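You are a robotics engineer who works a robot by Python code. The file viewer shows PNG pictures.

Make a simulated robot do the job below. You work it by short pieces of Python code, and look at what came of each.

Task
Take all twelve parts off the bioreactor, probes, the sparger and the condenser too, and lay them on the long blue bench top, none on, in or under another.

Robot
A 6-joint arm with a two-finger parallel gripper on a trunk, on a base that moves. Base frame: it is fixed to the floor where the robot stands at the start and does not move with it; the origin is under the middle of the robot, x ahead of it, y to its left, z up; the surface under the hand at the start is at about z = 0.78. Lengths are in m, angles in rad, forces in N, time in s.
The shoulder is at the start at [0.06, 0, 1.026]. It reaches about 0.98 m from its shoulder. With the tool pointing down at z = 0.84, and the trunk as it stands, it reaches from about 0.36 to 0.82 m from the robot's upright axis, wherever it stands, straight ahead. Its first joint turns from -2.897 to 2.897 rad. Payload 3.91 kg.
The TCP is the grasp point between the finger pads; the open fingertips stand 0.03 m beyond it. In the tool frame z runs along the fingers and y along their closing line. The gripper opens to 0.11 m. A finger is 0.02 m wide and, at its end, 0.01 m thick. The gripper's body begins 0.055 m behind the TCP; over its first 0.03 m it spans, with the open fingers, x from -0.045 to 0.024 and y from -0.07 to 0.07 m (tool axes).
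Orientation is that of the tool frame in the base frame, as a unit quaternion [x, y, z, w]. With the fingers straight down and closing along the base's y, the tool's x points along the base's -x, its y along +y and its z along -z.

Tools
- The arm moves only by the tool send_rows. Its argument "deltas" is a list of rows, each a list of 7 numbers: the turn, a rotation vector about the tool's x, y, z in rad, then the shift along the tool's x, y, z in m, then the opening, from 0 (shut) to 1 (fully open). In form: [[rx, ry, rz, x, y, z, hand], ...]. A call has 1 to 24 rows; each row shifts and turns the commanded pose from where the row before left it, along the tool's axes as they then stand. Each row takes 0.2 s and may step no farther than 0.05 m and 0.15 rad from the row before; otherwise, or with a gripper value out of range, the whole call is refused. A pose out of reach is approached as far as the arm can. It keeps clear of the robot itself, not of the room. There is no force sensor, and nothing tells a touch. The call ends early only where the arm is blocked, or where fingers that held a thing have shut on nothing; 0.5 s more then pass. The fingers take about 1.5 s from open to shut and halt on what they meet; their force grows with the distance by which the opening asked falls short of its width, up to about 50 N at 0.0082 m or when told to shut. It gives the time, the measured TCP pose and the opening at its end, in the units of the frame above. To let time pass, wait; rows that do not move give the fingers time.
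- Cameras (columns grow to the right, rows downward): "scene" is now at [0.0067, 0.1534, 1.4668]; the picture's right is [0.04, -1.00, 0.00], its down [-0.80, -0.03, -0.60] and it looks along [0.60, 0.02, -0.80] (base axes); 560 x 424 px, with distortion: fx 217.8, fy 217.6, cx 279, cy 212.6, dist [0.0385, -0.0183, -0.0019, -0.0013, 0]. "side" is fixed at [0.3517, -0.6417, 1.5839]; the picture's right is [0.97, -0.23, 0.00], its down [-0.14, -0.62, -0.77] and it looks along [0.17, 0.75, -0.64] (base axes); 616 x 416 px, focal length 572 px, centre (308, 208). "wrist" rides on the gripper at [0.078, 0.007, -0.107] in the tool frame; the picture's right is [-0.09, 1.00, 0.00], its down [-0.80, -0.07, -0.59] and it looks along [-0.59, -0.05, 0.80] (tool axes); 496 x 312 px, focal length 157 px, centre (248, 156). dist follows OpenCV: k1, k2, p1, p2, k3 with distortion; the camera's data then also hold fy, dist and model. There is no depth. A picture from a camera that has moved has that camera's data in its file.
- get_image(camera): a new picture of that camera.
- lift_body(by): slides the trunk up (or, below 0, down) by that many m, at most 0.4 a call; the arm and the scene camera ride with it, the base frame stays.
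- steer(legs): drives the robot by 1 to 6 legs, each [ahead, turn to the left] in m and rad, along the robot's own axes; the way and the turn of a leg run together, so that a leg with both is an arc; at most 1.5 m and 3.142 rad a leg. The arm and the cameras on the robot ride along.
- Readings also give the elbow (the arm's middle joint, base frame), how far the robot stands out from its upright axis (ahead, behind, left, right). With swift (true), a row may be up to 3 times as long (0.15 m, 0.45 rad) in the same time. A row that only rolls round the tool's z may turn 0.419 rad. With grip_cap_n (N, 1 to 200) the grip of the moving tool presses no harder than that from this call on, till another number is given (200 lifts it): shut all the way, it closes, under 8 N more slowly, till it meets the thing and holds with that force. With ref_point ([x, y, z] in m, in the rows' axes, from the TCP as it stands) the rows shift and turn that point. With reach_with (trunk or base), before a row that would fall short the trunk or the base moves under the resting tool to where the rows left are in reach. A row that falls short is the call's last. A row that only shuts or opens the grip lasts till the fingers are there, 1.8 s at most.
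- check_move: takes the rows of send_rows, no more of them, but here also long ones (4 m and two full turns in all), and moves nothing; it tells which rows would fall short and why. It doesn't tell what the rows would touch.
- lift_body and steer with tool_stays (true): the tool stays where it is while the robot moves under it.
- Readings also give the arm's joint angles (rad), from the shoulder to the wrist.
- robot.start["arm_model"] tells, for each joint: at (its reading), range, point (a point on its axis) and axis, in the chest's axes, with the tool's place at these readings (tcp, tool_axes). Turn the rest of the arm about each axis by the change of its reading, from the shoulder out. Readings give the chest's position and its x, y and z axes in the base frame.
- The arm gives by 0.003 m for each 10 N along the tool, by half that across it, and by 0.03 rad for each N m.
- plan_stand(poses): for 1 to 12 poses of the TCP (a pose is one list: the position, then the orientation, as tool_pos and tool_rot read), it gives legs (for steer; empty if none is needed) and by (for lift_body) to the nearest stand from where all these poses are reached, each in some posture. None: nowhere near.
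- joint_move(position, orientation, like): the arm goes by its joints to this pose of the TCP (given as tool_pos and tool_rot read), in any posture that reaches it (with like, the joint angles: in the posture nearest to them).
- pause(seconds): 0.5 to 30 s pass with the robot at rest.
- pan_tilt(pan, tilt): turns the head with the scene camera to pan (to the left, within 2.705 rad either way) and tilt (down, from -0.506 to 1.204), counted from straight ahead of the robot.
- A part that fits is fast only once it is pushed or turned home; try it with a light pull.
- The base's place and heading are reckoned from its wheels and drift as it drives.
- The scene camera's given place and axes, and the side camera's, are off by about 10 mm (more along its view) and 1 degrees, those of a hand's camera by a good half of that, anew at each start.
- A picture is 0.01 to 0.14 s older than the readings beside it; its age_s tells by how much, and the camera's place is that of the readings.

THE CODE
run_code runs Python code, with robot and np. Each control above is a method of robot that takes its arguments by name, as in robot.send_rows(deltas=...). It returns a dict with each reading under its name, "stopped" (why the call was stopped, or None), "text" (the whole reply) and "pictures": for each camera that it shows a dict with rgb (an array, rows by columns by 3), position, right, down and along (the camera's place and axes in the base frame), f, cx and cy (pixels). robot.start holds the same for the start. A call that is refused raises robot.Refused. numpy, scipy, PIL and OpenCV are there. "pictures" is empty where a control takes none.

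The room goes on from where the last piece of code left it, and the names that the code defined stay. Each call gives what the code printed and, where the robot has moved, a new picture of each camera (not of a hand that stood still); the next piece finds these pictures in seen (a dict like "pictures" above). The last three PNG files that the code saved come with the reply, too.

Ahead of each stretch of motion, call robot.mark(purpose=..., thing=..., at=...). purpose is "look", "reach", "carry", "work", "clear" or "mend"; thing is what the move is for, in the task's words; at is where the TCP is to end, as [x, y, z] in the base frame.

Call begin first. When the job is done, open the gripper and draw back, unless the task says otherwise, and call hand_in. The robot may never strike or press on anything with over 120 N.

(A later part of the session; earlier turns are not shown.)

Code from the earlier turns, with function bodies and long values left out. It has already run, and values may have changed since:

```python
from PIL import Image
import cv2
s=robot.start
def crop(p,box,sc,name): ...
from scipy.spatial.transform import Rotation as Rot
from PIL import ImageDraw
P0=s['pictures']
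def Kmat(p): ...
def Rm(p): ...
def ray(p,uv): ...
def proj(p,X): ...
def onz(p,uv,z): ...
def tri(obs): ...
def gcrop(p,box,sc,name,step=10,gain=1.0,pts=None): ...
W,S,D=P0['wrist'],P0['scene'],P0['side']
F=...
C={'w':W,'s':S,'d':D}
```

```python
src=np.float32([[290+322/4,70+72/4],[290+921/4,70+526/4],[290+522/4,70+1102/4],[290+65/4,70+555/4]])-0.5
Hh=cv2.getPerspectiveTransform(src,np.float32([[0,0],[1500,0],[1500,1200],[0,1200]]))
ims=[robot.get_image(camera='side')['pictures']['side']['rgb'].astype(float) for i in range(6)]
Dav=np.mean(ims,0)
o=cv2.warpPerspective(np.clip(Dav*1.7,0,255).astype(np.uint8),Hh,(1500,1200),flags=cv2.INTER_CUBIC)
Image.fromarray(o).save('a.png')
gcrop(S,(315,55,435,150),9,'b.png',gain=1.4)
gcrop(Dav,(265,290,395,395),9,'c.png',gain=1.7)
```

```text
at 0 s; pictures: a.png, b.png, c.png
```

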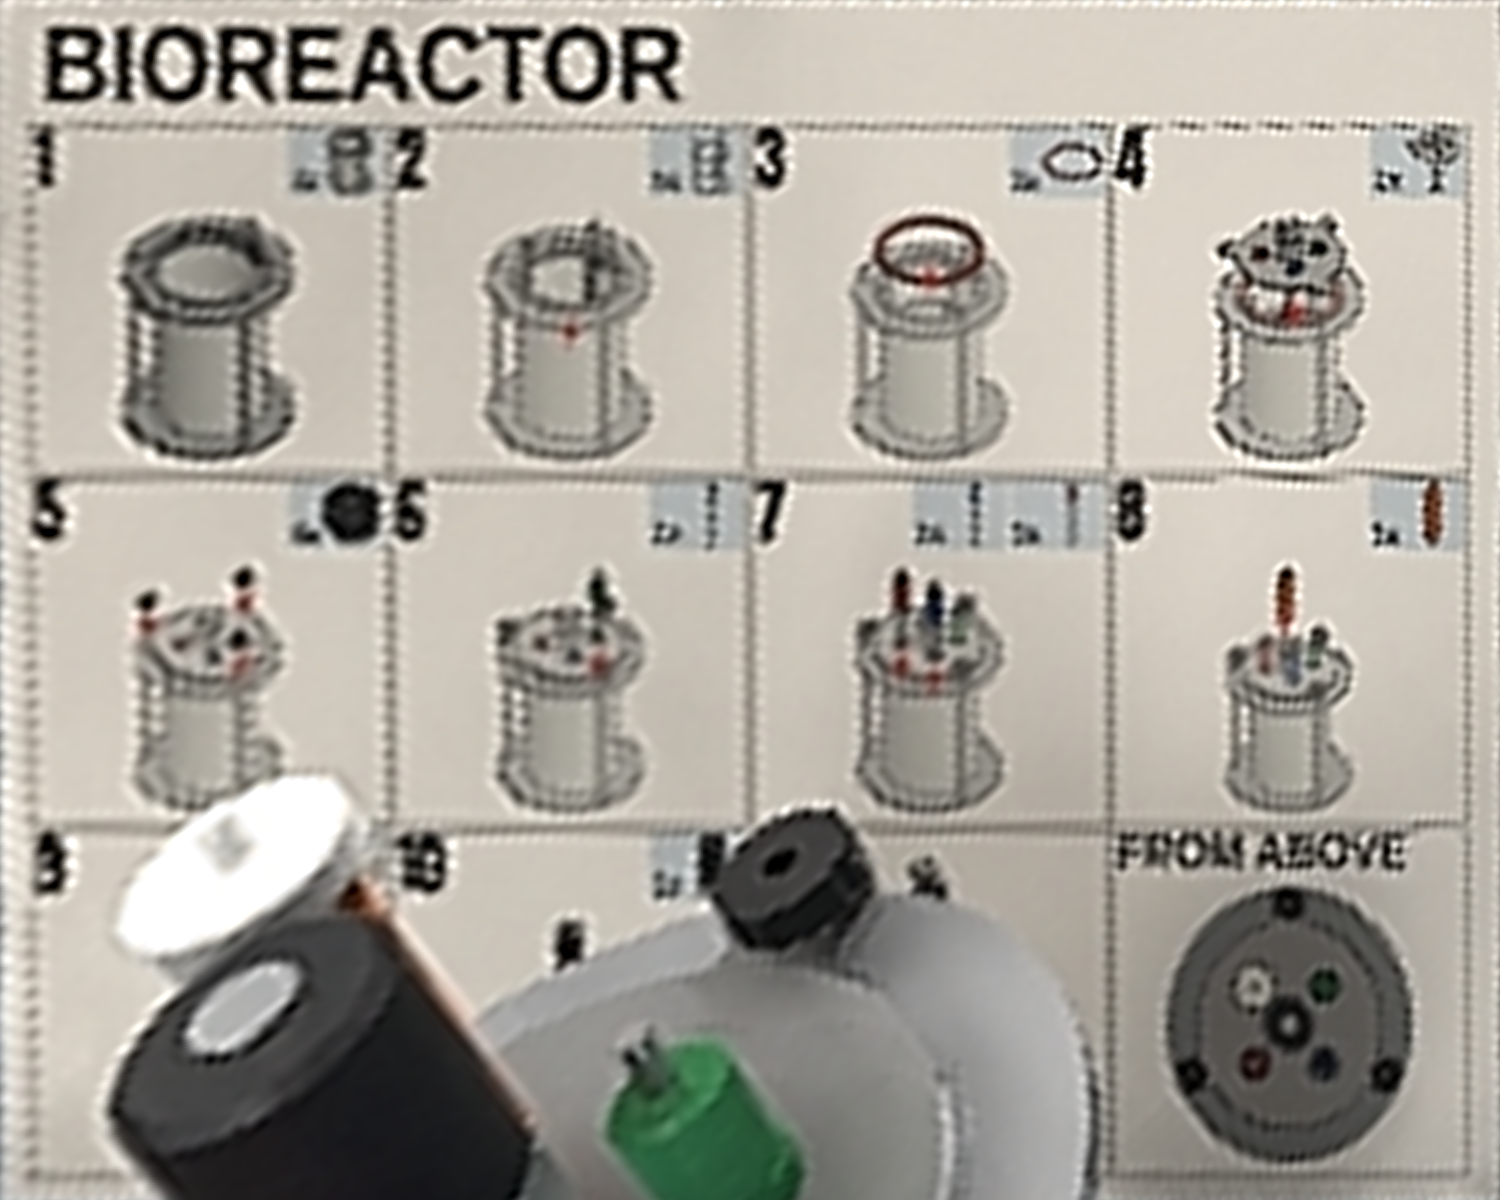

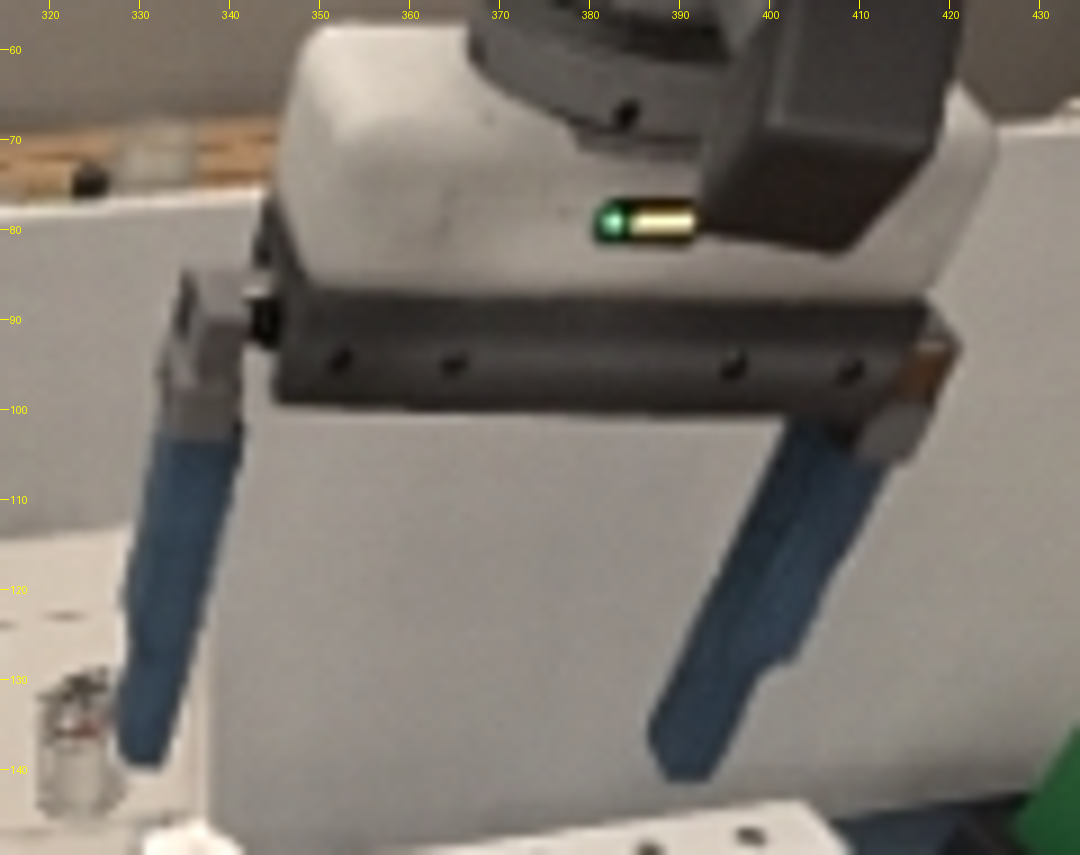

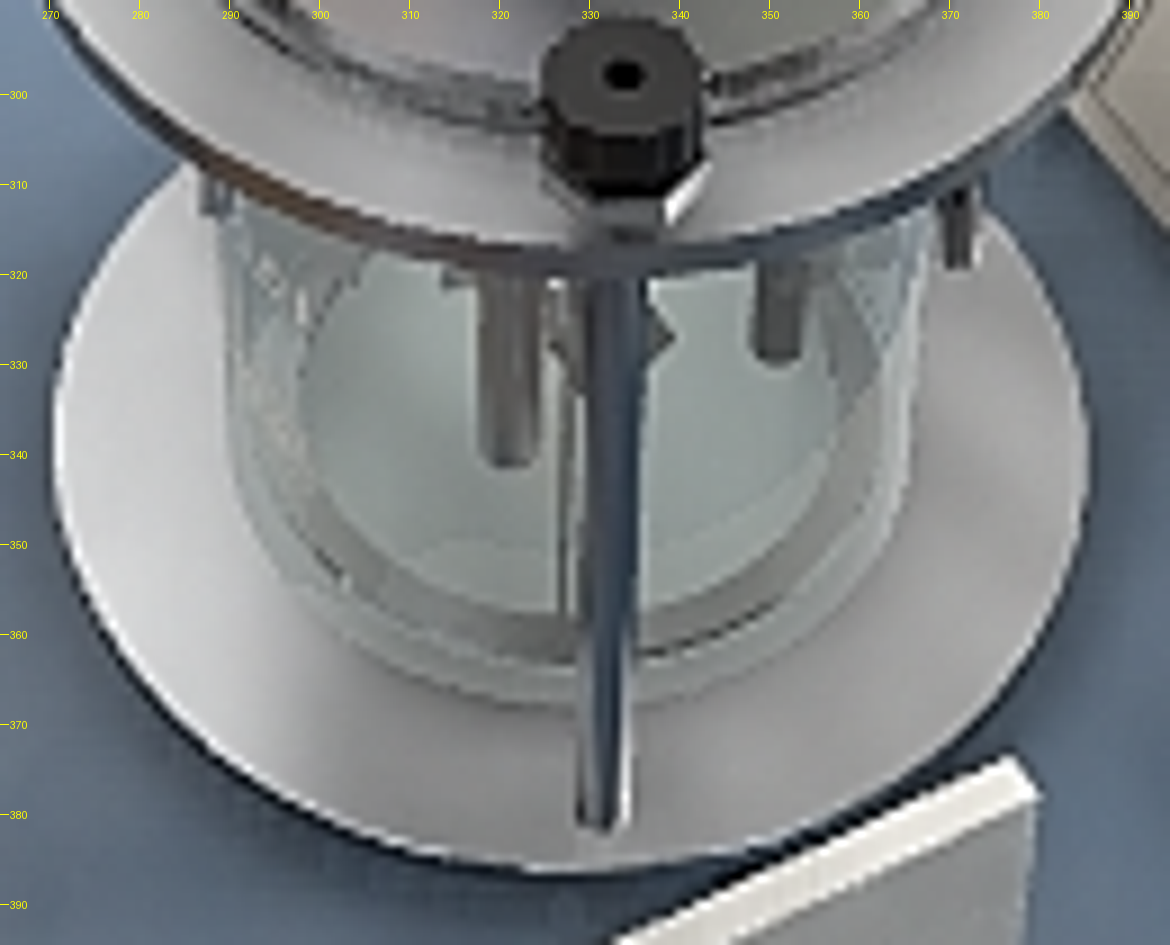

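```python
from scipy.optimize import least_squares
def Tof(r): return np.array(r['tool_pos']),Rot.from_quat(r['tool_rot']).as_matrix()
views={'w0':('wrist',W),'s0':('scene',S),'d0':('side',D)}
OBS=[] # (view,name,uv,sigma)
def add(v,d,sg=0.4):
    for k,uv in d.items(): OBS.append((v,k,np.array(uv,float),sg))
add('s0',dict(matFR=(254.3,209.7),matNR=(264.5,266.2),matNL=(180.3,283.2),matFL=(183.8,220.4),benchNL=(173.5,296.3),benchFL=(181.5,174.5),ULF=(393.2,185.7),ULN=(405.6,202.7),URF=(422,180.8),URN=(436.5,197.3),h1=(363.1,152),h2=(374.9,150.5),h3=(386.6,149),h4=(397.9,147.4)))
add('d0',dict(matFR=(297.6,226.3),matNR=(186.6,264.8),matNL=(150,192),matFL=(249,163.2),benchNL=(133.7,193.6),ULN=(325.5,400),ULF=(378.3,375.7),h1=(480.8,313),h2=(504.5,337.6),h3=(530.4,364.4),h4=(558.6,393.6)))
add('w0',dict(matFR=(324.5,103.3),matNR=(320.2,14.6),matFL=(411.3,75.3),benchFL=(398.5,140.2),ULN=(158,113.2),URN=(125.2,125.8),URF=(145.3,148),h1=(211.6,179.2),h2=(199.3,182.4),h3=(187.4,185.5)))
for k in ['motor','nutL','nutR','red','blue','filter','boardBL']:
    for c in 'wsd': add(c+'0',{k:F[k][c]})
KN=[] # known points
tp,tR=Tof(s)
def addk(v,r,pt,uv,sg=0.7):
    tp,tR=Tof(r); KN.append((v,tp+tR@np.array(pt),np.array(uv,float),sg))
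addk('w0',s,(.01,.055,.03),(315,119.2));addk('w0',s,(-.01,.055,.03),(311.7,140.8));addk('w0',s,(.01,-.055,.03),(189.5,130.3));addk('w0',s,(-.01,-.055,.03),(195.7,147.3))
addk('s0',s,(.01,.059,.03),(330,139.8));addk('s0',s,(.01,-.059,.03),(390.8,141.3))
addk('d0',s,(.01,-.063,.03),(226.2,151.3),1);addk('d0',s,(-.01,-.063,.03),(243.4,149.6),1)
for v,X,uv,sg in KN: print(v,proj(views[v][1],X)[0]-uv)
CAL={c:np.zeros(6) for c in('wrist','scene','side')}
def cor(p,c,cal=None):
    d=(CAL[c] if cal is None else cal); R=Rm(p); q=dict(p)
    q['position']=np.array(p['position'])+R@d[:3]; R2=R@Rot.from_rotvec(d[3:]).as_matrix()
    q['right'],q['down'],q['along']=R2.T; return q
def BA(extra=None,verbose=True):
    names=sorted({o[1] for o in OBS}); names=[n for n in names if sum(o[1]==n for o in OBS)>1]
    X0=np.array([tri([(cor(views[o[0]][1],views[o[0]][0]),o[2]) for o in OBS if o[1]==n])[0] for n in names])
    cams=['wrist','scene','side']
    def res(x,det=False):
        cal=dict(zip(cams,x[:18].reshape(3,6))); X=dict(zip(names,x[18:].reshape(-1,3)))
        r=[];lab=[]
        for v,(c,p) in views.items():
            q=cor(p,c,cal[c])
            L=[(X[o[1]],o[2],o[3],o[1]) for o in OBS if o[0]==v and o[1] in X]+[(k[1],k[2],k[3],'K') for k in KN if k[0]==v]
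            if not L: continue
            e=proj(q,np.array([l[0] for l in L]))-np.array([l[1] for l in L])
            r.append((e/np.array([l[2] for l in L])[:,None]).ravel()); lab+=[(v,l[3],np.round(ee,1)) for l,ee in zip(L,e)]
        for c in cams:
            k=.6 if c=='wrist' else 1
            r.append(cal[c]/(k*np.array([.007,.007,.012,.012,.012,.012])))
        zs=[X[n][2] for n in('matFR','matNR','matNL','matFL')]; r.append((np.array(zs)-np.mean(zs))/.0005)
        zs=[X[n][2] for n in('h1','h2','h3','h4')]; r.append((np.array(zs)-np.mean(zs))/.0005)
        zs=[X[n][2] for n in('ULF','ULN','URF','URN')]; r.append((np.array(zs)-np.mean(zs))/.0005)
        r.append([(X['nutL'][2]-X['nutR'][2])/.0005,(X['benchNL'][2]-X['benchFL'][2])/.001,(X['benchNL'][2]-.78)/.01])
        if extra: r.append(extra(X))
        if det: return cal,X,lab
        return np.concatenate(r)
    x0=np.concatenate([np.concatenate([CAL[c] for c in cams]),X0.ravel()])
    so=least_squares(res,x0,loss='soft_l1',x_scale=.01)
    cal,X,lab=res(so.x,True); CAL.update(cal)
    sd=np.sqrt(np.diag(np.linalg.inv(so.jac.T@so.jac)))
    if verbose:
        print('cost',so.cost,len(so.fun)); print(cal)
        for i,n in enumerate(names): print(n,X[n],sd[18+3*i:21+3*i])
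        print([l for l in lab if np.abs(l[2]).max()>1])
    return X
X=BA()
```

```text
w0 [-6.9296  2.783 ]
w0 [-6.3639 -0.3995]
w0 [3.3234 1.131 ]
w0 [2.8003 1.2327]
s0 [ 7.6781 -0.5946]
s0 [ 9.3291 -1.2046]
d0 [-5.6282 -6.0645]
d0 [-5.8976 -6.4708]
cost 15.562315223080436 161
{'wrist': array([-0.0026, -0.0018,  0.0121, -0.0099,  0.008 ,  0.0011]), 'scene': array([ 0.004 ,  0.005 , -0.0082,  0.004 ,  0.0194, -0.0074]), 'side': array([-0.0026, -0.0069,  0.0055, -0.0005, -0.0085,  0.007 ])}
ULF [ 0.5307 -0.2279  0.9445] [0.0025 0.0025 0.0033]
ULN [ 0.4555 -0.2463  0.9445] [0.0021 0.0024 0.0033]
URF [ 0.5582 -0.3321  0.9445] [0.0034 0.0036 0.0033]
URN [ 0.4832 -0.3516  0.9445] [0.0029 0.0036 0.0033]
benchFL [0.7083 0.5914 0.7877] [0.0065 0.0084 0.0057]
benchNL [0.1858 0.4573 0.7879] [0.0035 0.0057 0.0056]
blue [ 0.494  -0.072   1.0369] [0.0018 0.0014 0.0022]
boardBL [0.5524 0.3054 0.7932] [0.0035 0.0044 0.0052]
filter [ 0.5342 -0.0053  1.077 ] [0.0019 0.0014 0.002 ]
h1 [ 0.7072 -0.1621  0.9441] [0.004  0.0027 0.0037]
h2 [ 0.7192 -0.2098  0.9441] [0.0041 0.003  0.0037]
h3 [ 0.7312 -0.2576  0.9441] [0.0043 0.0032 0.0038]
h4 [ 0.7433 -0.305   0.9441] [0.0045 0.0036 0.0038]
matFL [0.4577 0.5061 0.7942] [0.0037 0.0062 0.005 ]
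matFR [0.5233 0.2513 0.7943] [0.0033 0.0037 0.005 ]
matNL [0.2232 0.4465 0.7942] [0.0033 0.0054 0.005 ]
matNR [0.2886 0.1923 0.7942] [0.0024 0.003  0.0049]
motor [ 0.5143 -0.0389  1.0797] [0.0017 0.0012 0.0019]
nutL [0.4589 0.0278 0.9902] [0.0017 0.0015 0.0025]
nutR [ 0.4977 -0.1243  0.9902] [0.0019 0.0017 0.0025]
red [ 0.4803 -0.0194  1.0331] [0.0016 0.0013 0.0022]
[('w0', 'K', array([-0.3, -1.4]))]
at 0 s; pictures: none, as the robot has not moved
```

```python
TH=np.radians(14.15); U=np.array([np.cos(TH),np.sin(TH),0]); V=np.array([-np.sin(TH),np.cos(TH),0]); Z=np.array([0,0,1.])
def B(u,v,z): return u*U+v*V+z*Z
def uv_(X): return np.array([X@U,X@V,X[2]])
def topmap(p,z,name,ur=(0.25,0.88),vr=(-1.0,0.45),sc=1000,gain=1.3,draw=None):
    us=np.arange(ur[1],ur[0],-1/sc); vs=np.arange(vr[1],vr[0],-1/sc)
    VV,UU=np.meshgrid(vs,us); Pn=UU[...,None]*U+VV[...,None]*V+z*Z
    c=(Pn.reshape(-1,3)-p['position'])@Rm(p); x=c[:,0]/c[:,2]; y=c[:,1]/c[:,2]
    k1,k2,p1,p2,k3=p.get('dist',np.zeros(5)); r2=x*x+y*y; f=1+k1*r2+k2*r2*r2
    xd=x*f+2*p1*x*y+p2*(r2+2*x*x); yd=y*f+p1*(r2+2*y*y)+2*p2*x*y
    mx=(xd*p['f']+p['cx']); my=(yd*p.get('fy',p['f'])+p['cy']); mx[c[:,2]<=0]=-1
    o=cv2.remap(np.clip(p['rgb']*float(gain),0,255).astype(np.uint8),mx.reshape(UU.shape).astype(np.float32),my.reshape(UU.shape).astype(np.float32),cv2.INTER_CUBIC)
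    im=Image.fromarray(o); d=ImageDraw.Draw(im)
    st=.05
    for u in np.arange(np.ceil(ur[0]/st)*st,ur[1],st):
        d.text((2,(ur[1]-u)*sc-5),'%.2f'%u,fill='yellow')
        for v in np.arange(np.ceil(vr[0]/st)*st,vr[1],st):
            x,y=(vr[1]-v)*sc,(ur[1]-u)*sc; d.ellipse([x-1,y-1,x+1,y+1],fill='yellow')
    for v in np.arange(np.ceil(vr[0]/st)*st,vr[1],st): d.text(((vr[1]-v)*sc-12,2),'%.2f'%v,fill='yellow')
    if draw: draw(d,lambda u,v:((vr[1]-v)*sc,(ur[1]-u)*sc))
    im.save(name)
topmap(cor(S,'scene'),0.79,'a.png'); topmap(cor(D,'side'),0.79,'b.png'); topmap(cor(W,'wrist'),0.79,'c.png')
for k,v in X.items(): print(k,uv_(v))
Sc,Dc,Wc=cor(S,'scene'),cor(D,'side'),cor(W,'wrist')
print('board TL',uv_(tri([(Sc,(227.5,124.5)),(Dc,(370,87.5))])[0]))
def onplane(p,uv,n,X0):
    o,v=ray(p,uv); return o+v*((X0-o)@n)/(v@n)
print('wall top',uv_(onplane(Sc,(146,91),U,X['benchFL'])))
print('board BR',uv_(onz(Dc,(420,345),.79)))
```

```text
ULF [ 0.4589 -0.3508  0.9445]
ULN [ 0.3815 -0.3502  0.9445]
URF [ 0.4601 -0.4585  0.9445]
URN [ 0.3826 -0.4591  0.9445]
benchFL [0.8314 0.4003 0.7877]
benchNL [0.292  0.398  0.7879]
blue [ 0.4614 -0.1905  1.0369]
boardBL [0.6103 0.1611 0.7932]
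filter [ 0.5167 -0.1357  1.077 ]
h1 [ 0.6461 -0.3301  0.9441]
h2 [ 0.6461 -0.3793  0.9441]
h3 [ 0.6461 -0.4285  0.9441]
h4 [ 0.6462 -0.4775  0.9441]
matFL [0.5676 0.3789 0.7942]
matFR [0.5688 0.1157 0.7943]
matNL [0.3255 0.3784 0.7942]
matNR [0.3268 0.116  0.7942]
motor [ 0.4892 -0.1635  1.0797]
nutL [ 0.4517 -0.0852  0.9902]
nutR [ 0.4522 -0.2422  0.9902]
red [ 0.461  -0.1363  1.0331]
board TL [0.7583 0.1628 1.0464]
wall top [0.8314 0.3934 1.1366]
board BR [ 0.6197 -0.2484  0.79  ]
at 0 s; pictures: a.png, b.png, c.png
```

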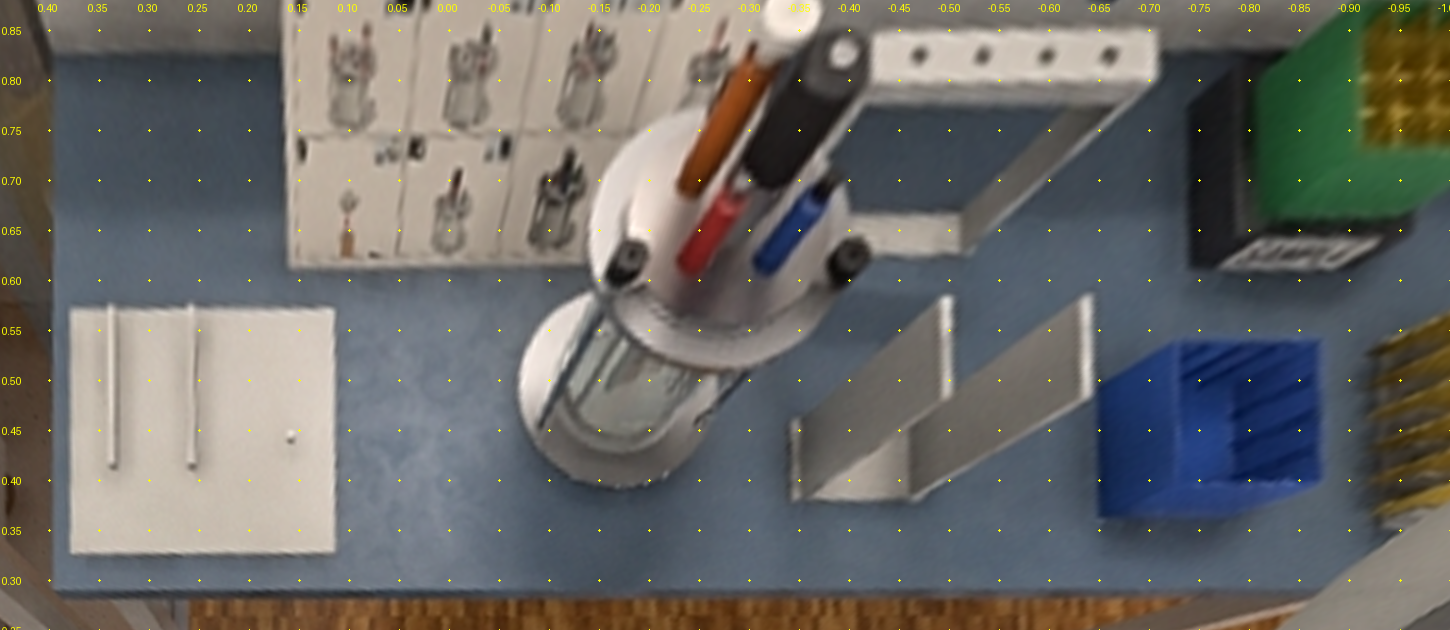

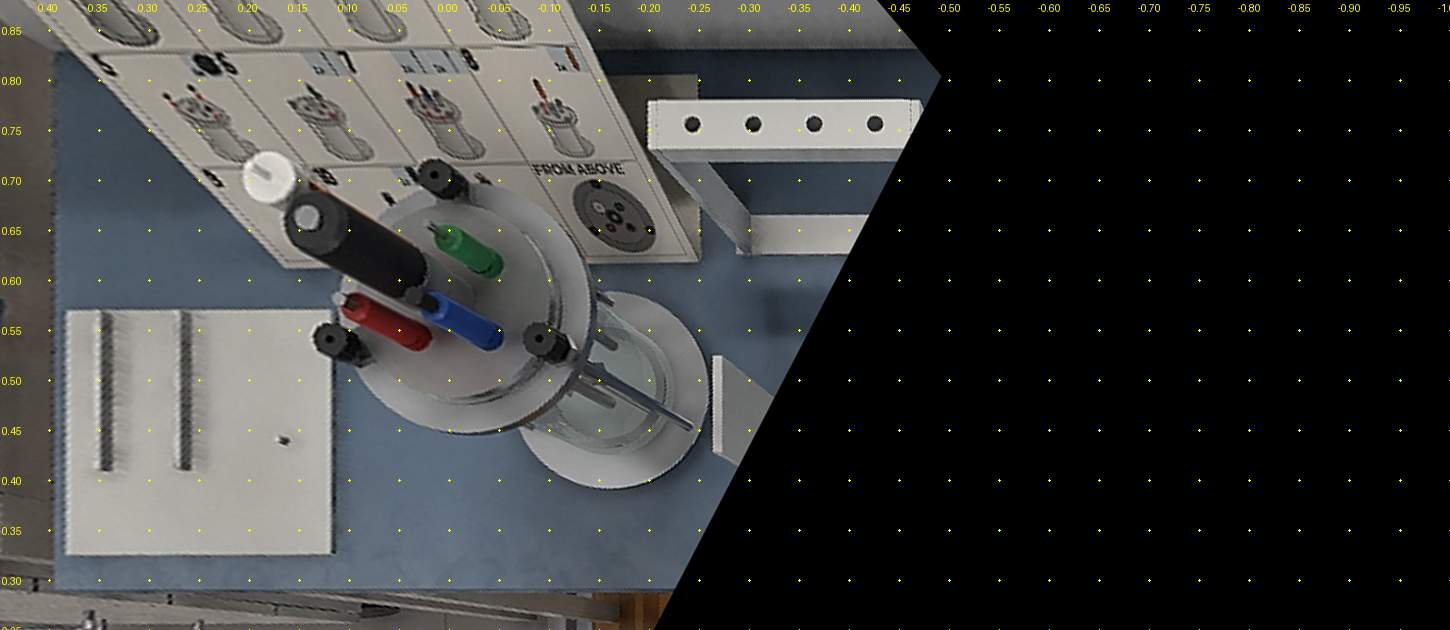

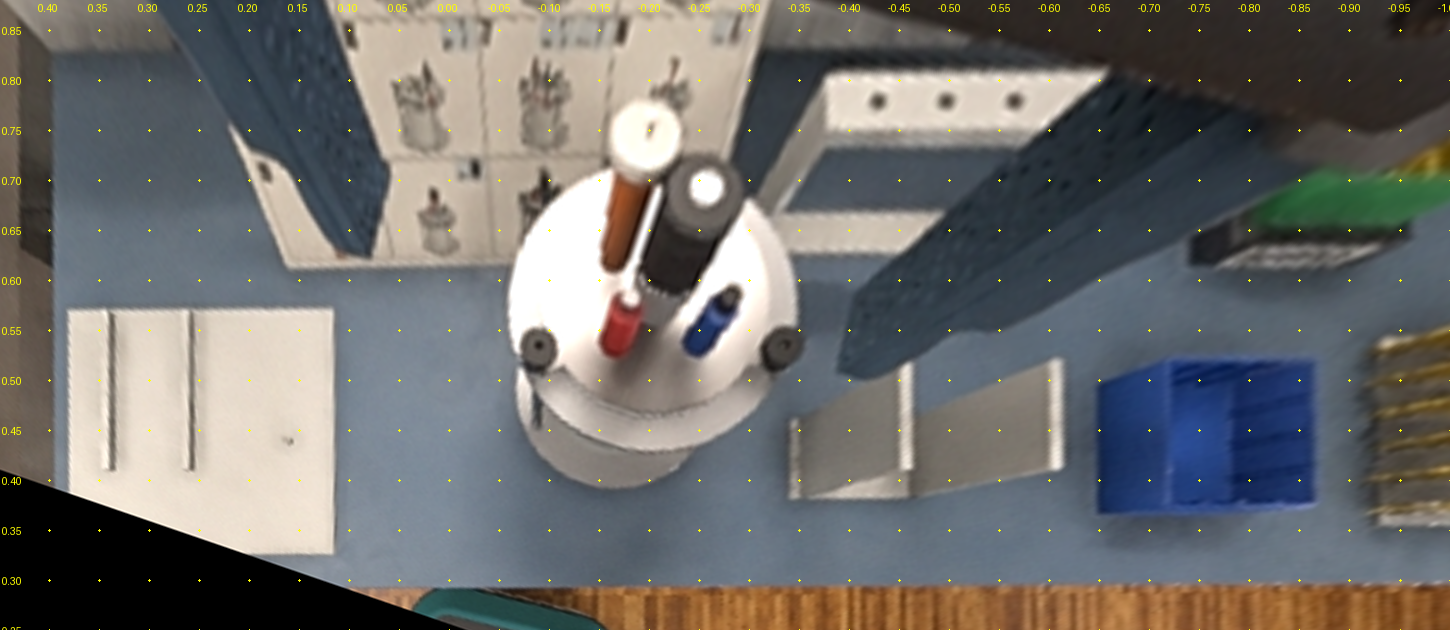

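```python
def zat(p,uv,xy):
    o,v=ray(p,uv); t=((np.array(xy)[:2]-o[:2])@v[:2])/(v[:2]@v[:2]); P=o+v*t; return P[2],np.linalg.norm(P[:2]-np.array(xy)[:2]),t/p['f']
cen=X['motor'][:2]
green=2*cen-X['red'][:2]
def near(xy,r):
    d=Dc['position'][:2]-xy[:2]; return xy[:2]+r*d/np.linalg.norm(d)
print('scale',zat(Dc,(330.6,207.5),cen))
print('motor top',zat(Dc,(330.4,210.5),cen),'dia px',28.5)
print('motor black bottom',zat(Dc,(330,249),near(cen,.019)))
print('boss bottom',zat(Dc,(330,269.5),near(cen,.016)))
print('blue head top',zat(Dc,(322.2,256),X['blue']),'bottom',zat(Dc,(322,281.5),near(X['blue'],.01)),zat(Dc,(322,285),near(X['blue'],.011)),'tip',zat(Dc,(321,341.5),near(X['blue'],.005)))
print('red head top',zat(Dc,(304.3,233),X['red']),'bottom',zat(Dc,(304.3,257.5),near(X['red'],.01)))
print('green top',zat(Dc,(356.2,241.5),green),zat(Dc,(355.7,249.5),green),'bottom',zat(Dc,(354.8,268),near(green,.01)),'tip',zat(Dc,(350.8,330),near(green,.004)))
nB=onz(Dc,(378.4,235.8),X['nutL'][2]); print('nutB',nB,uv_(nB), 'centre',(nB+X['nutL']+X['nutR'])/3)
print('nut bottom',zat(Dc,(333.7,311.5),near(X['nutR'],.012)))
print(robot.check_move(deltas=[[0,0,0.5,-0.1,0,0.05,1]])['text'])
def circ(c,r,z,n=60): 
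    a=np.linspace(0,2*np.pi,n,endpoint=False); return np.c_[c[0]+r*np.cos(a),c[1]+r*np.sin(a),np.full(n,z)]
pts=np.vstack([circ(cen,.098,.794),circ(cen,.096,.962),circ(cen,.073,.974),circ(cen,.019,1.076,30),circ(X['filter'],.016,1.076,30),circ(X['nutR'],.0125,.989,20),circ(cen,.056,.803)])
gcrop(Dav,(255,175,405,395),6,'c.png',gain=1.5,pts=proj(Dc,pts))
gcrop(S,(290,135,400,245),9,'b.png',gain=1.3,pts=proj(Sc,pts))
```

```text
scale (np.float64(1.079627069418073), np.float64(7.421560096440356e-06), np.float64(0.001394694027862144))
motor top (np.float64(1.074186171251137), np.float64(0.00019472947877136182), np.float64(0.001400758213356995)) dia px 28.5
motor black bottom (np.float64(1.0180740549960694), np.float64(0.0002466321656882352), np.float64(0.0014411762934696604))
boss bottom (np.float64(0.9731699883645691), np.float64(0.0008196887924060674), np.float64(0.001500078874528784))
blue head top (np.float64(1.0215548449061194), np.float64(0.00030933961753067227), np.float64(0.0014140505734732717)) bottom (np.float64(0.9801538535631646), np.float64(0.00026792303181097284), np.float64(0.0014535089477963662)) (np.float64(0.9738815803911369), np.float64(0.0003019807472517159), np.float64(0.0014603384923444994)) tip (np.float64(0.8348746914335332), np.float64(0.0006802508123620897), np.float64(0.0016533342485649377))
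red head top (np.float64(1.0220319595742686), np.float64(8.38866064430323e-05), np.float64(0.0014749379051580103)) bottom (np.float64(0.981489343728772), np.float64(0.0008247936383707485), np.float64(0.0015107427490956018))
green top (np.float64(1.0252524900561355), np.float64(0.00023634848503184837), np.float64(0.0014458584992477184)) (np.float64(1.0093928048222425), np.float64(0.00028624934153368233), np.float64(0.001464823355496084)) bottom (np.float64(0.9813399356887059), np.float64(2.4211470806819914e-05), np.float64(0.001486689414983673)) tip (np.float64(0.8301274163872634), np.float64(0.0006450330854318393), np.float64(0.001691722800909789))
nutB [ 0.5974 -0.0181  0.9902] [ 0.5748 -0.1636  0.9902] centre [ 0.518  -0.0382  0.9902]
nut bottom (np.float64(0.9757644787883563), np.float64(0.0004051589990435193), np.float64(0.001399181486502769))
every row is in reach
at 0 s; pictures: scene, wrist, side, c.png, b.png
```

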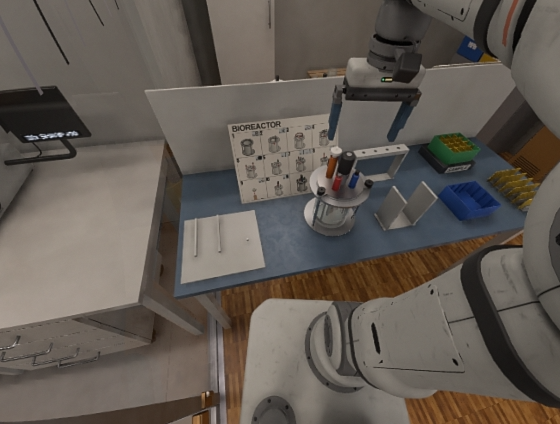

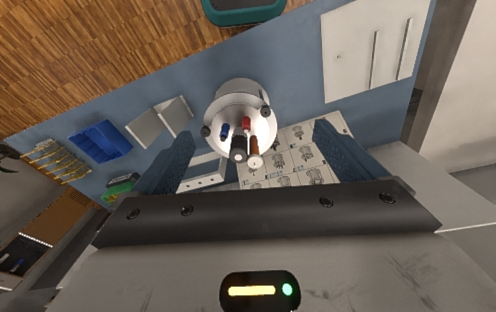

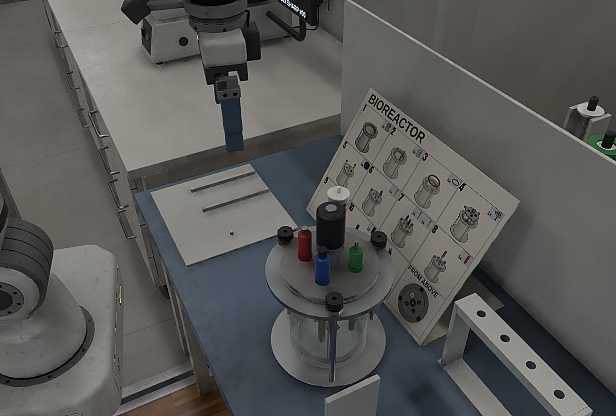

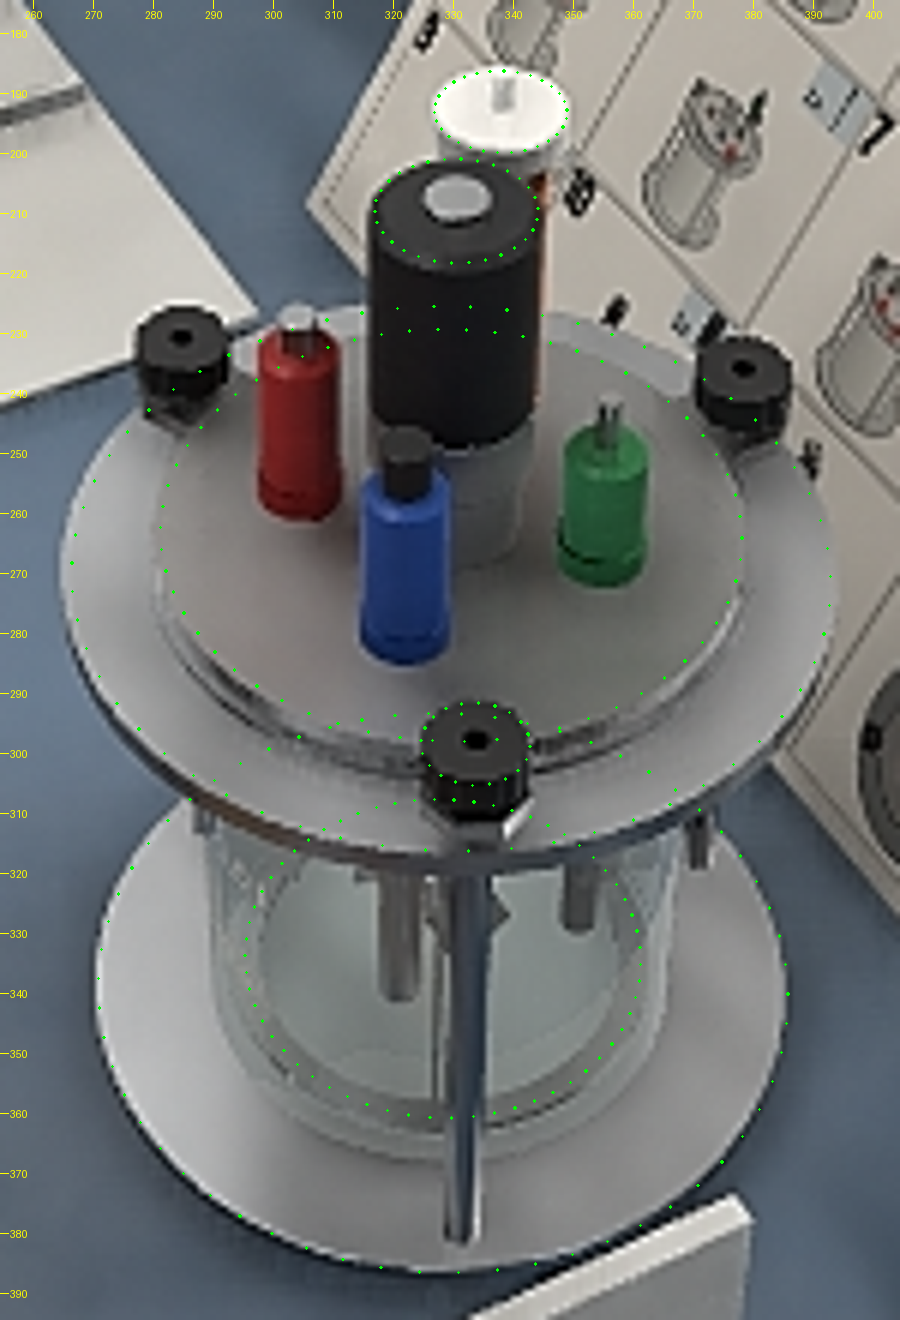

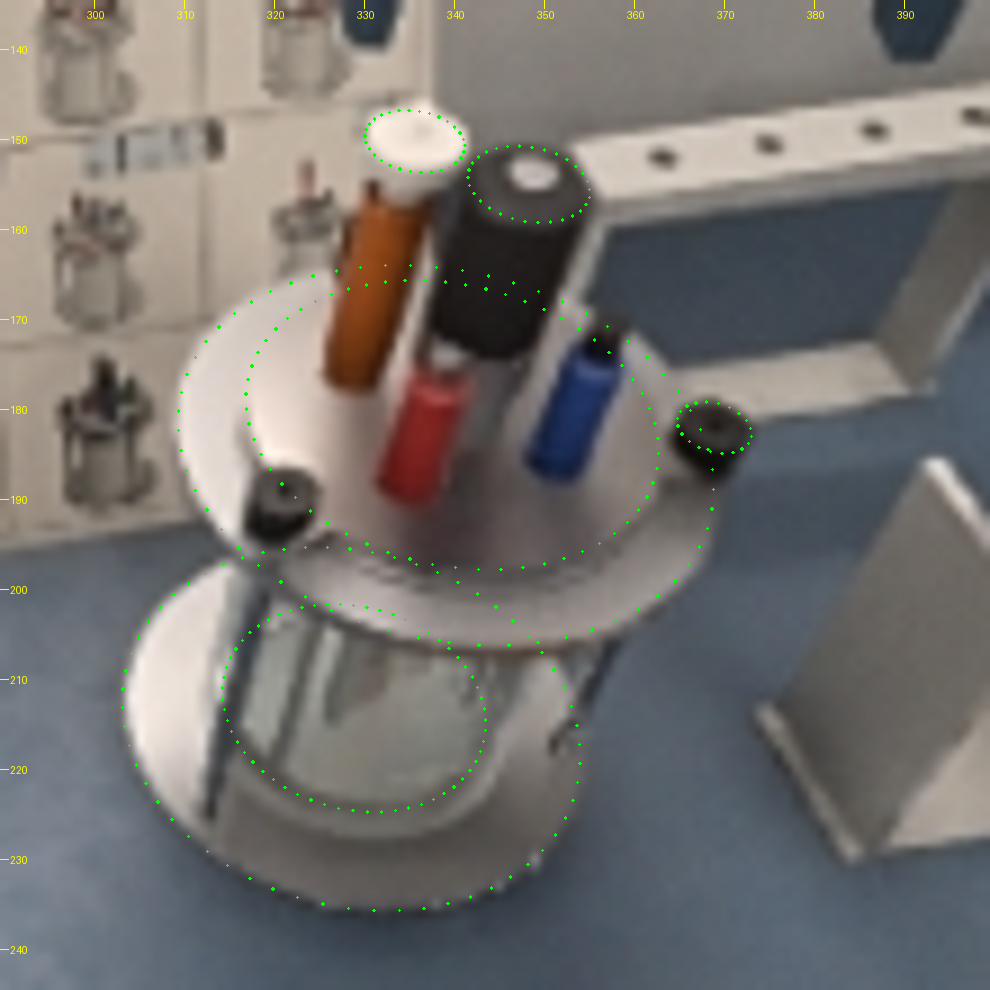

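```python
R0=np.diag([-1.,1,-1])
def ori(yaw,tilt=0): return Rot.from_euler('z',yaw,degrees=True).as_matrix()@Rot.from_euler('y',-tilt,degrees=True).as_matrix()@R0
ST={'p':np.array(s['tool_pos']),'R':Rot.from_quat(s['tool_rot']).as_matrix(),'g':0.11,'r':s}
def lerp(a,b,t):
    return (a[0]+(b[0]-a[0])*t, a[1]@Rot.from_rotvec(Rot.from_matrix(a[1].T@b[1]).as_rotvec()*t).as_matrix(), a[2]+(b[2]-a[2])*t)
def ang(A,B_): return np.linalg.norm(Rot.from_matrix(A.T@B_).as_rotvec())
def plan(wps,start=None,vs=.042,ws=.135,blend=.04,end_slow=.3):
    cur=start or (ST['p'],ST['R'],ST['g']); K=[cur]; bl=[0]
    for w in wps:
        K.append((K[-1][0] if w[0] is None else np.array(w[0],float),K[-1][1] if w[1] is None else w[1],K[-1][2] if w[2] is None else w[2])); bl.append(w[3] if len(w)>3 else blend)
    L=[max(np.linalg.norm(K[i+1][0]-K[i][0]),1e-6) for i in range(len(K)-1)]
    dense=[]
    for i in range(len(K)-1):
        t0=0 if i==0 else min(.5,bl[i]/L[i]); t1=1 if i==len(K)-2 else 1-min(.5,bl[i+1]/L[i])
        dense+=[lerp(K[i],K[i+1],t) for t in np.linspace(t0,t1,25)]
        if i<len(K)-2:
            a=lerp(K[i],K[i+1],t1); b=lerp(K[i+1],K[i+2],min(.5,bl[i+1]/L[i+1]))
            dense+=[lerp(lerp(a,K[i+1],t),lerp(K[i+1],b,t),t) for t in np.linspace(0,1,15)]
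    ds=[max(np.linalg.norm(b[0]-a[0])/vs,ang(a[1],b[1])/ws,abs(b[2]-a[2])/.03,1e-9) for a,b in zip(dense,dense[1:])]
    cs=np.r_[0,np.cumsum(ds)]; T=cs[-1]; n=1
    while True:
        w=np.array([min(1,.4+.3*i,end_slow+.3*(n-1-i)) for i in range(n)])
        if w.sum()>=T: break
        n+=1
    out=[]
    for x in np.cumsum(w)/w.sum()*T:
        j=min(max(np.searchsorted(cs,x)-1,0),len(ds)-1); out.append(lerp(dense[j],dense[j+1],min(1,(x-cs[j])/ds[j])))
    out[-1]=K[-1]
    return out
def torows(poses,start=None):
    a=start or (ST['p'],ST['R'],ST['g']); rows=[]
    for b in poses:
        rows.append([float(x) for x in np.r_[Rot.from_matrix(a[1].T@b[1]).as_rotvec(),a[1].T@(b[0]-a[0]),np.clip(b[2]/.11,0,1)]]); a=b
    return rows
def report(r):
    p,R=Tof(r)
    print('t %.1f'%r['time'],'pos',p,'err mm',np.round((p-ST['p'])*1e3,1),'rot err',np.round(Rot.from_matrix(R@ST['R'].T).as_rotvec(),3),'grip',r['grip_width'],'stopped',r['stopped'],'q',r['joint angles'],'chest z',r['chest position'][2])
def run(poses,**kw):
    n=int(np.ceil(len(poses)/24)); k=int(np.ceil(len(poses)/n))
    for i in range(0,len(poses),k):
        ch=poses[i:i+k]; r=robot.send_rows(deltas=torows(ch),**kw)
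        ST.update(p=ch[-1][0],R=ch[-1][1],g=ch[-1][2],r=r); report(r)
        if r['stopped']:
            print(r['text']); ST['p'],ST['R']=Tof(r); raise RuntimeError('stopped')
    return r
def go(wps,cap=None,**kw):
    return run(plan(wps,**kw),**({} if cap is None else {'grip_cap_n':cap}))
def grip(w,cap=None): return run([(ST['p'],ST['R'],w)],**({} if cap is None else {'grip_cap_n':cap}))
def chk(wps):
    K=[];a=(ST['p'],ST['R'],ST['g'])
    for w in wps:
        a=(a[0] if w[0] is None else np.array(w[0]),a[1] if w[1] is None else w[1],a[2] if w[2] is None else w[2]);K.append(a)
    print(robot.check_move(deltas=torows(K))['text'])
def mark(purpose,thing,at): robot.mark(purpose=purpose,thing=thing,at=[float(x) for x in at])
def tcp(G,R,d=.018): return np.array(G)-d*R[:,2]
Rmot=ori(50,15); Gm=np.r_[cen,1.057]
pre=tcp(Gm,Rmot)+np.array([0,0,.05])
chk([(pre,Rmot,.06),(tcp(Gm,Rmot),None,None),(tcp(B(.35,-.26,1.1),ori(14,15)),ori(14,15),None),(tcp(B(.35,-.26,.825),ori(14,15)),None,None)])
mark('reach','motor',tcp(Gm,Rmot))
r=go([(pre+np.array([0,0,.03]),Rmot,.06),(pre,None,None)])
print(r['text'],r['pictures'].keys())
```

```text
every row is in reach
t 2.5 pos [ 0.5123 -0.0427  1.1239] err mm [ 1.  -0.2 -0.5] rot err [-0.001  0.     0.002] grip 0.0604 stopped None q [0.197, 0.075, 0.0, 1.864, 0.26, 1.087, -1.18] chest z 1.0254
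time: 2.5
tool_pos: [0.5123, -0.0427, 1.1239]
tool_rot: [-0.42, 0.898, 0.055, 0.118]
grip_width: 0.0604
joint angles: [0.197, 0.075, 0.0, 1.864, 0.26, 1.087, -1.18]
elbow: [0.1282, -0.0143, 1.421]
joints allow a turn about the tool's z of: [4.189, -1.745]
trunk travel left (down, up): [-0.451, 0.159]
robot x, y, heading: [0.0037, 0.0009, 0.002]
stands out: [0.561, 0.26, 0.263, 0.263]
chest position: [-0.001, 0.0005, 1.0254]
chest axes: [[1.0, 0.0, -0.0002], [0.0, 1.0, 0.0], [0.0002, 0.0, 1.0]]
head pan, tilt: [0.04, 0.925] dict_keys([])
at 2 s; pictures: scene, wrist, side
```

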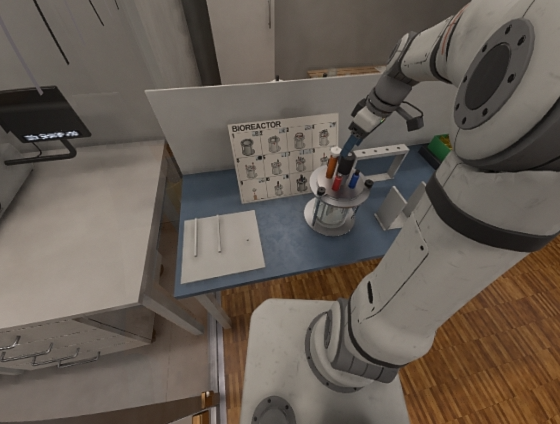

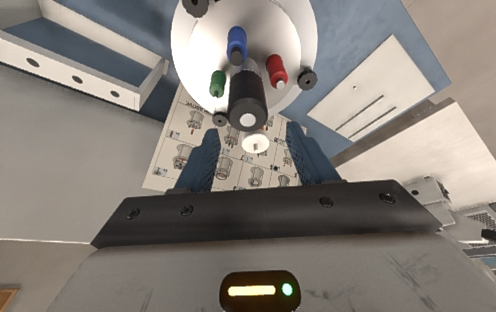

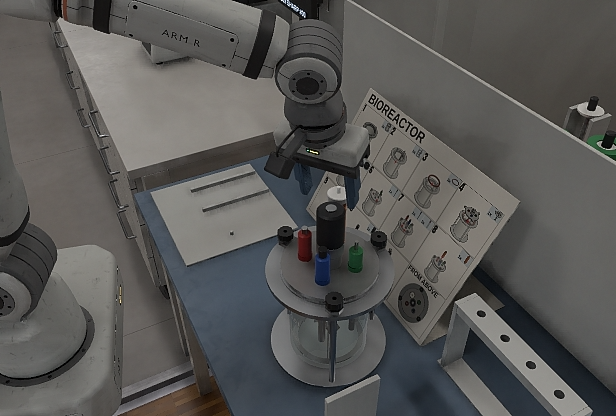

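```python
r1=ST['r']; views['w1']=('wrist',seen['wrist']); views['d1']=('side',seen['side']); views['s1']=('scene',seen['scene'])
W1=cor(seen['wrist'],'wrist')
def tips(r):
    p,R=Tof(r); g=r['grip_width']/2
    return np.array([p+R@np.array([x,sy*y,.03]) for sy in(1,-1) for y in (g,g+.008) for x in(.01,-.01)])
for k,v in X.items(): print(k,proj(W1,v)[0].round(1))
print(proj(W1,tips(r1)),proj(Dc,tips(r1)))
pts=proj(W1,np.vstack([list(X.values()),tips(r1)]))
gcrop(W1,(170,0,330,170),7,'a.png',pts=pts,gain=1.2)
gcrop(W1,(0,0,496,200),3,'b.png',pts=pts,step=20)
gcrop(seen['side'],(260,120,380,230),9,'c.png',pts=proj(Dc,tips(r1)),gain=1.8)
```

```text
ULF [ 79.2 -91.7]
ULN [  52.5 -320.2]
URF [-166.3 -270.7]
URN [ -562.8 -1017.9]
benchFL [306.5 173.5]
benchNL [454.2  84. ]
blue [240.4  59.7]
boardBL [308. 128.]
filter [258.3 144.8]
h1 [116.4  93.5]
h2 [78.7 78.8]
h3 [33.9 61.5]
h4 [-19.6  40.8]
matFL [355.3 142.1]
matFR [308.3 114.3]
matNL [437.6  91.6]
matNR [395.4  34.2]
motor [250.8 120.8]
nutL [311.1  82.2]
nutR [197.5  -0.3]
red [283.6  85.6]
[[284.2017 121.9296]
 [283.0826 141.2784]
 [293.3931 121.1783]
 [291.5317 140.6349]
 [216.351  127.4759]
 [220.5996 146.0373]
 [207.5636 128.1942]
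 [212.493  146.6548]] [[309.7726 197.0467]
 [315.9242 186.5192]
 [304.6549 195.4798]
 [310.8479 185.0087]
 [349.6282 209.2496]
 [355.442  198.278 ]
 [355.074  210.917 ]
 [360.8395 199.884 ]]
at 2 s; pictures: a.png, b.png, c.png
```

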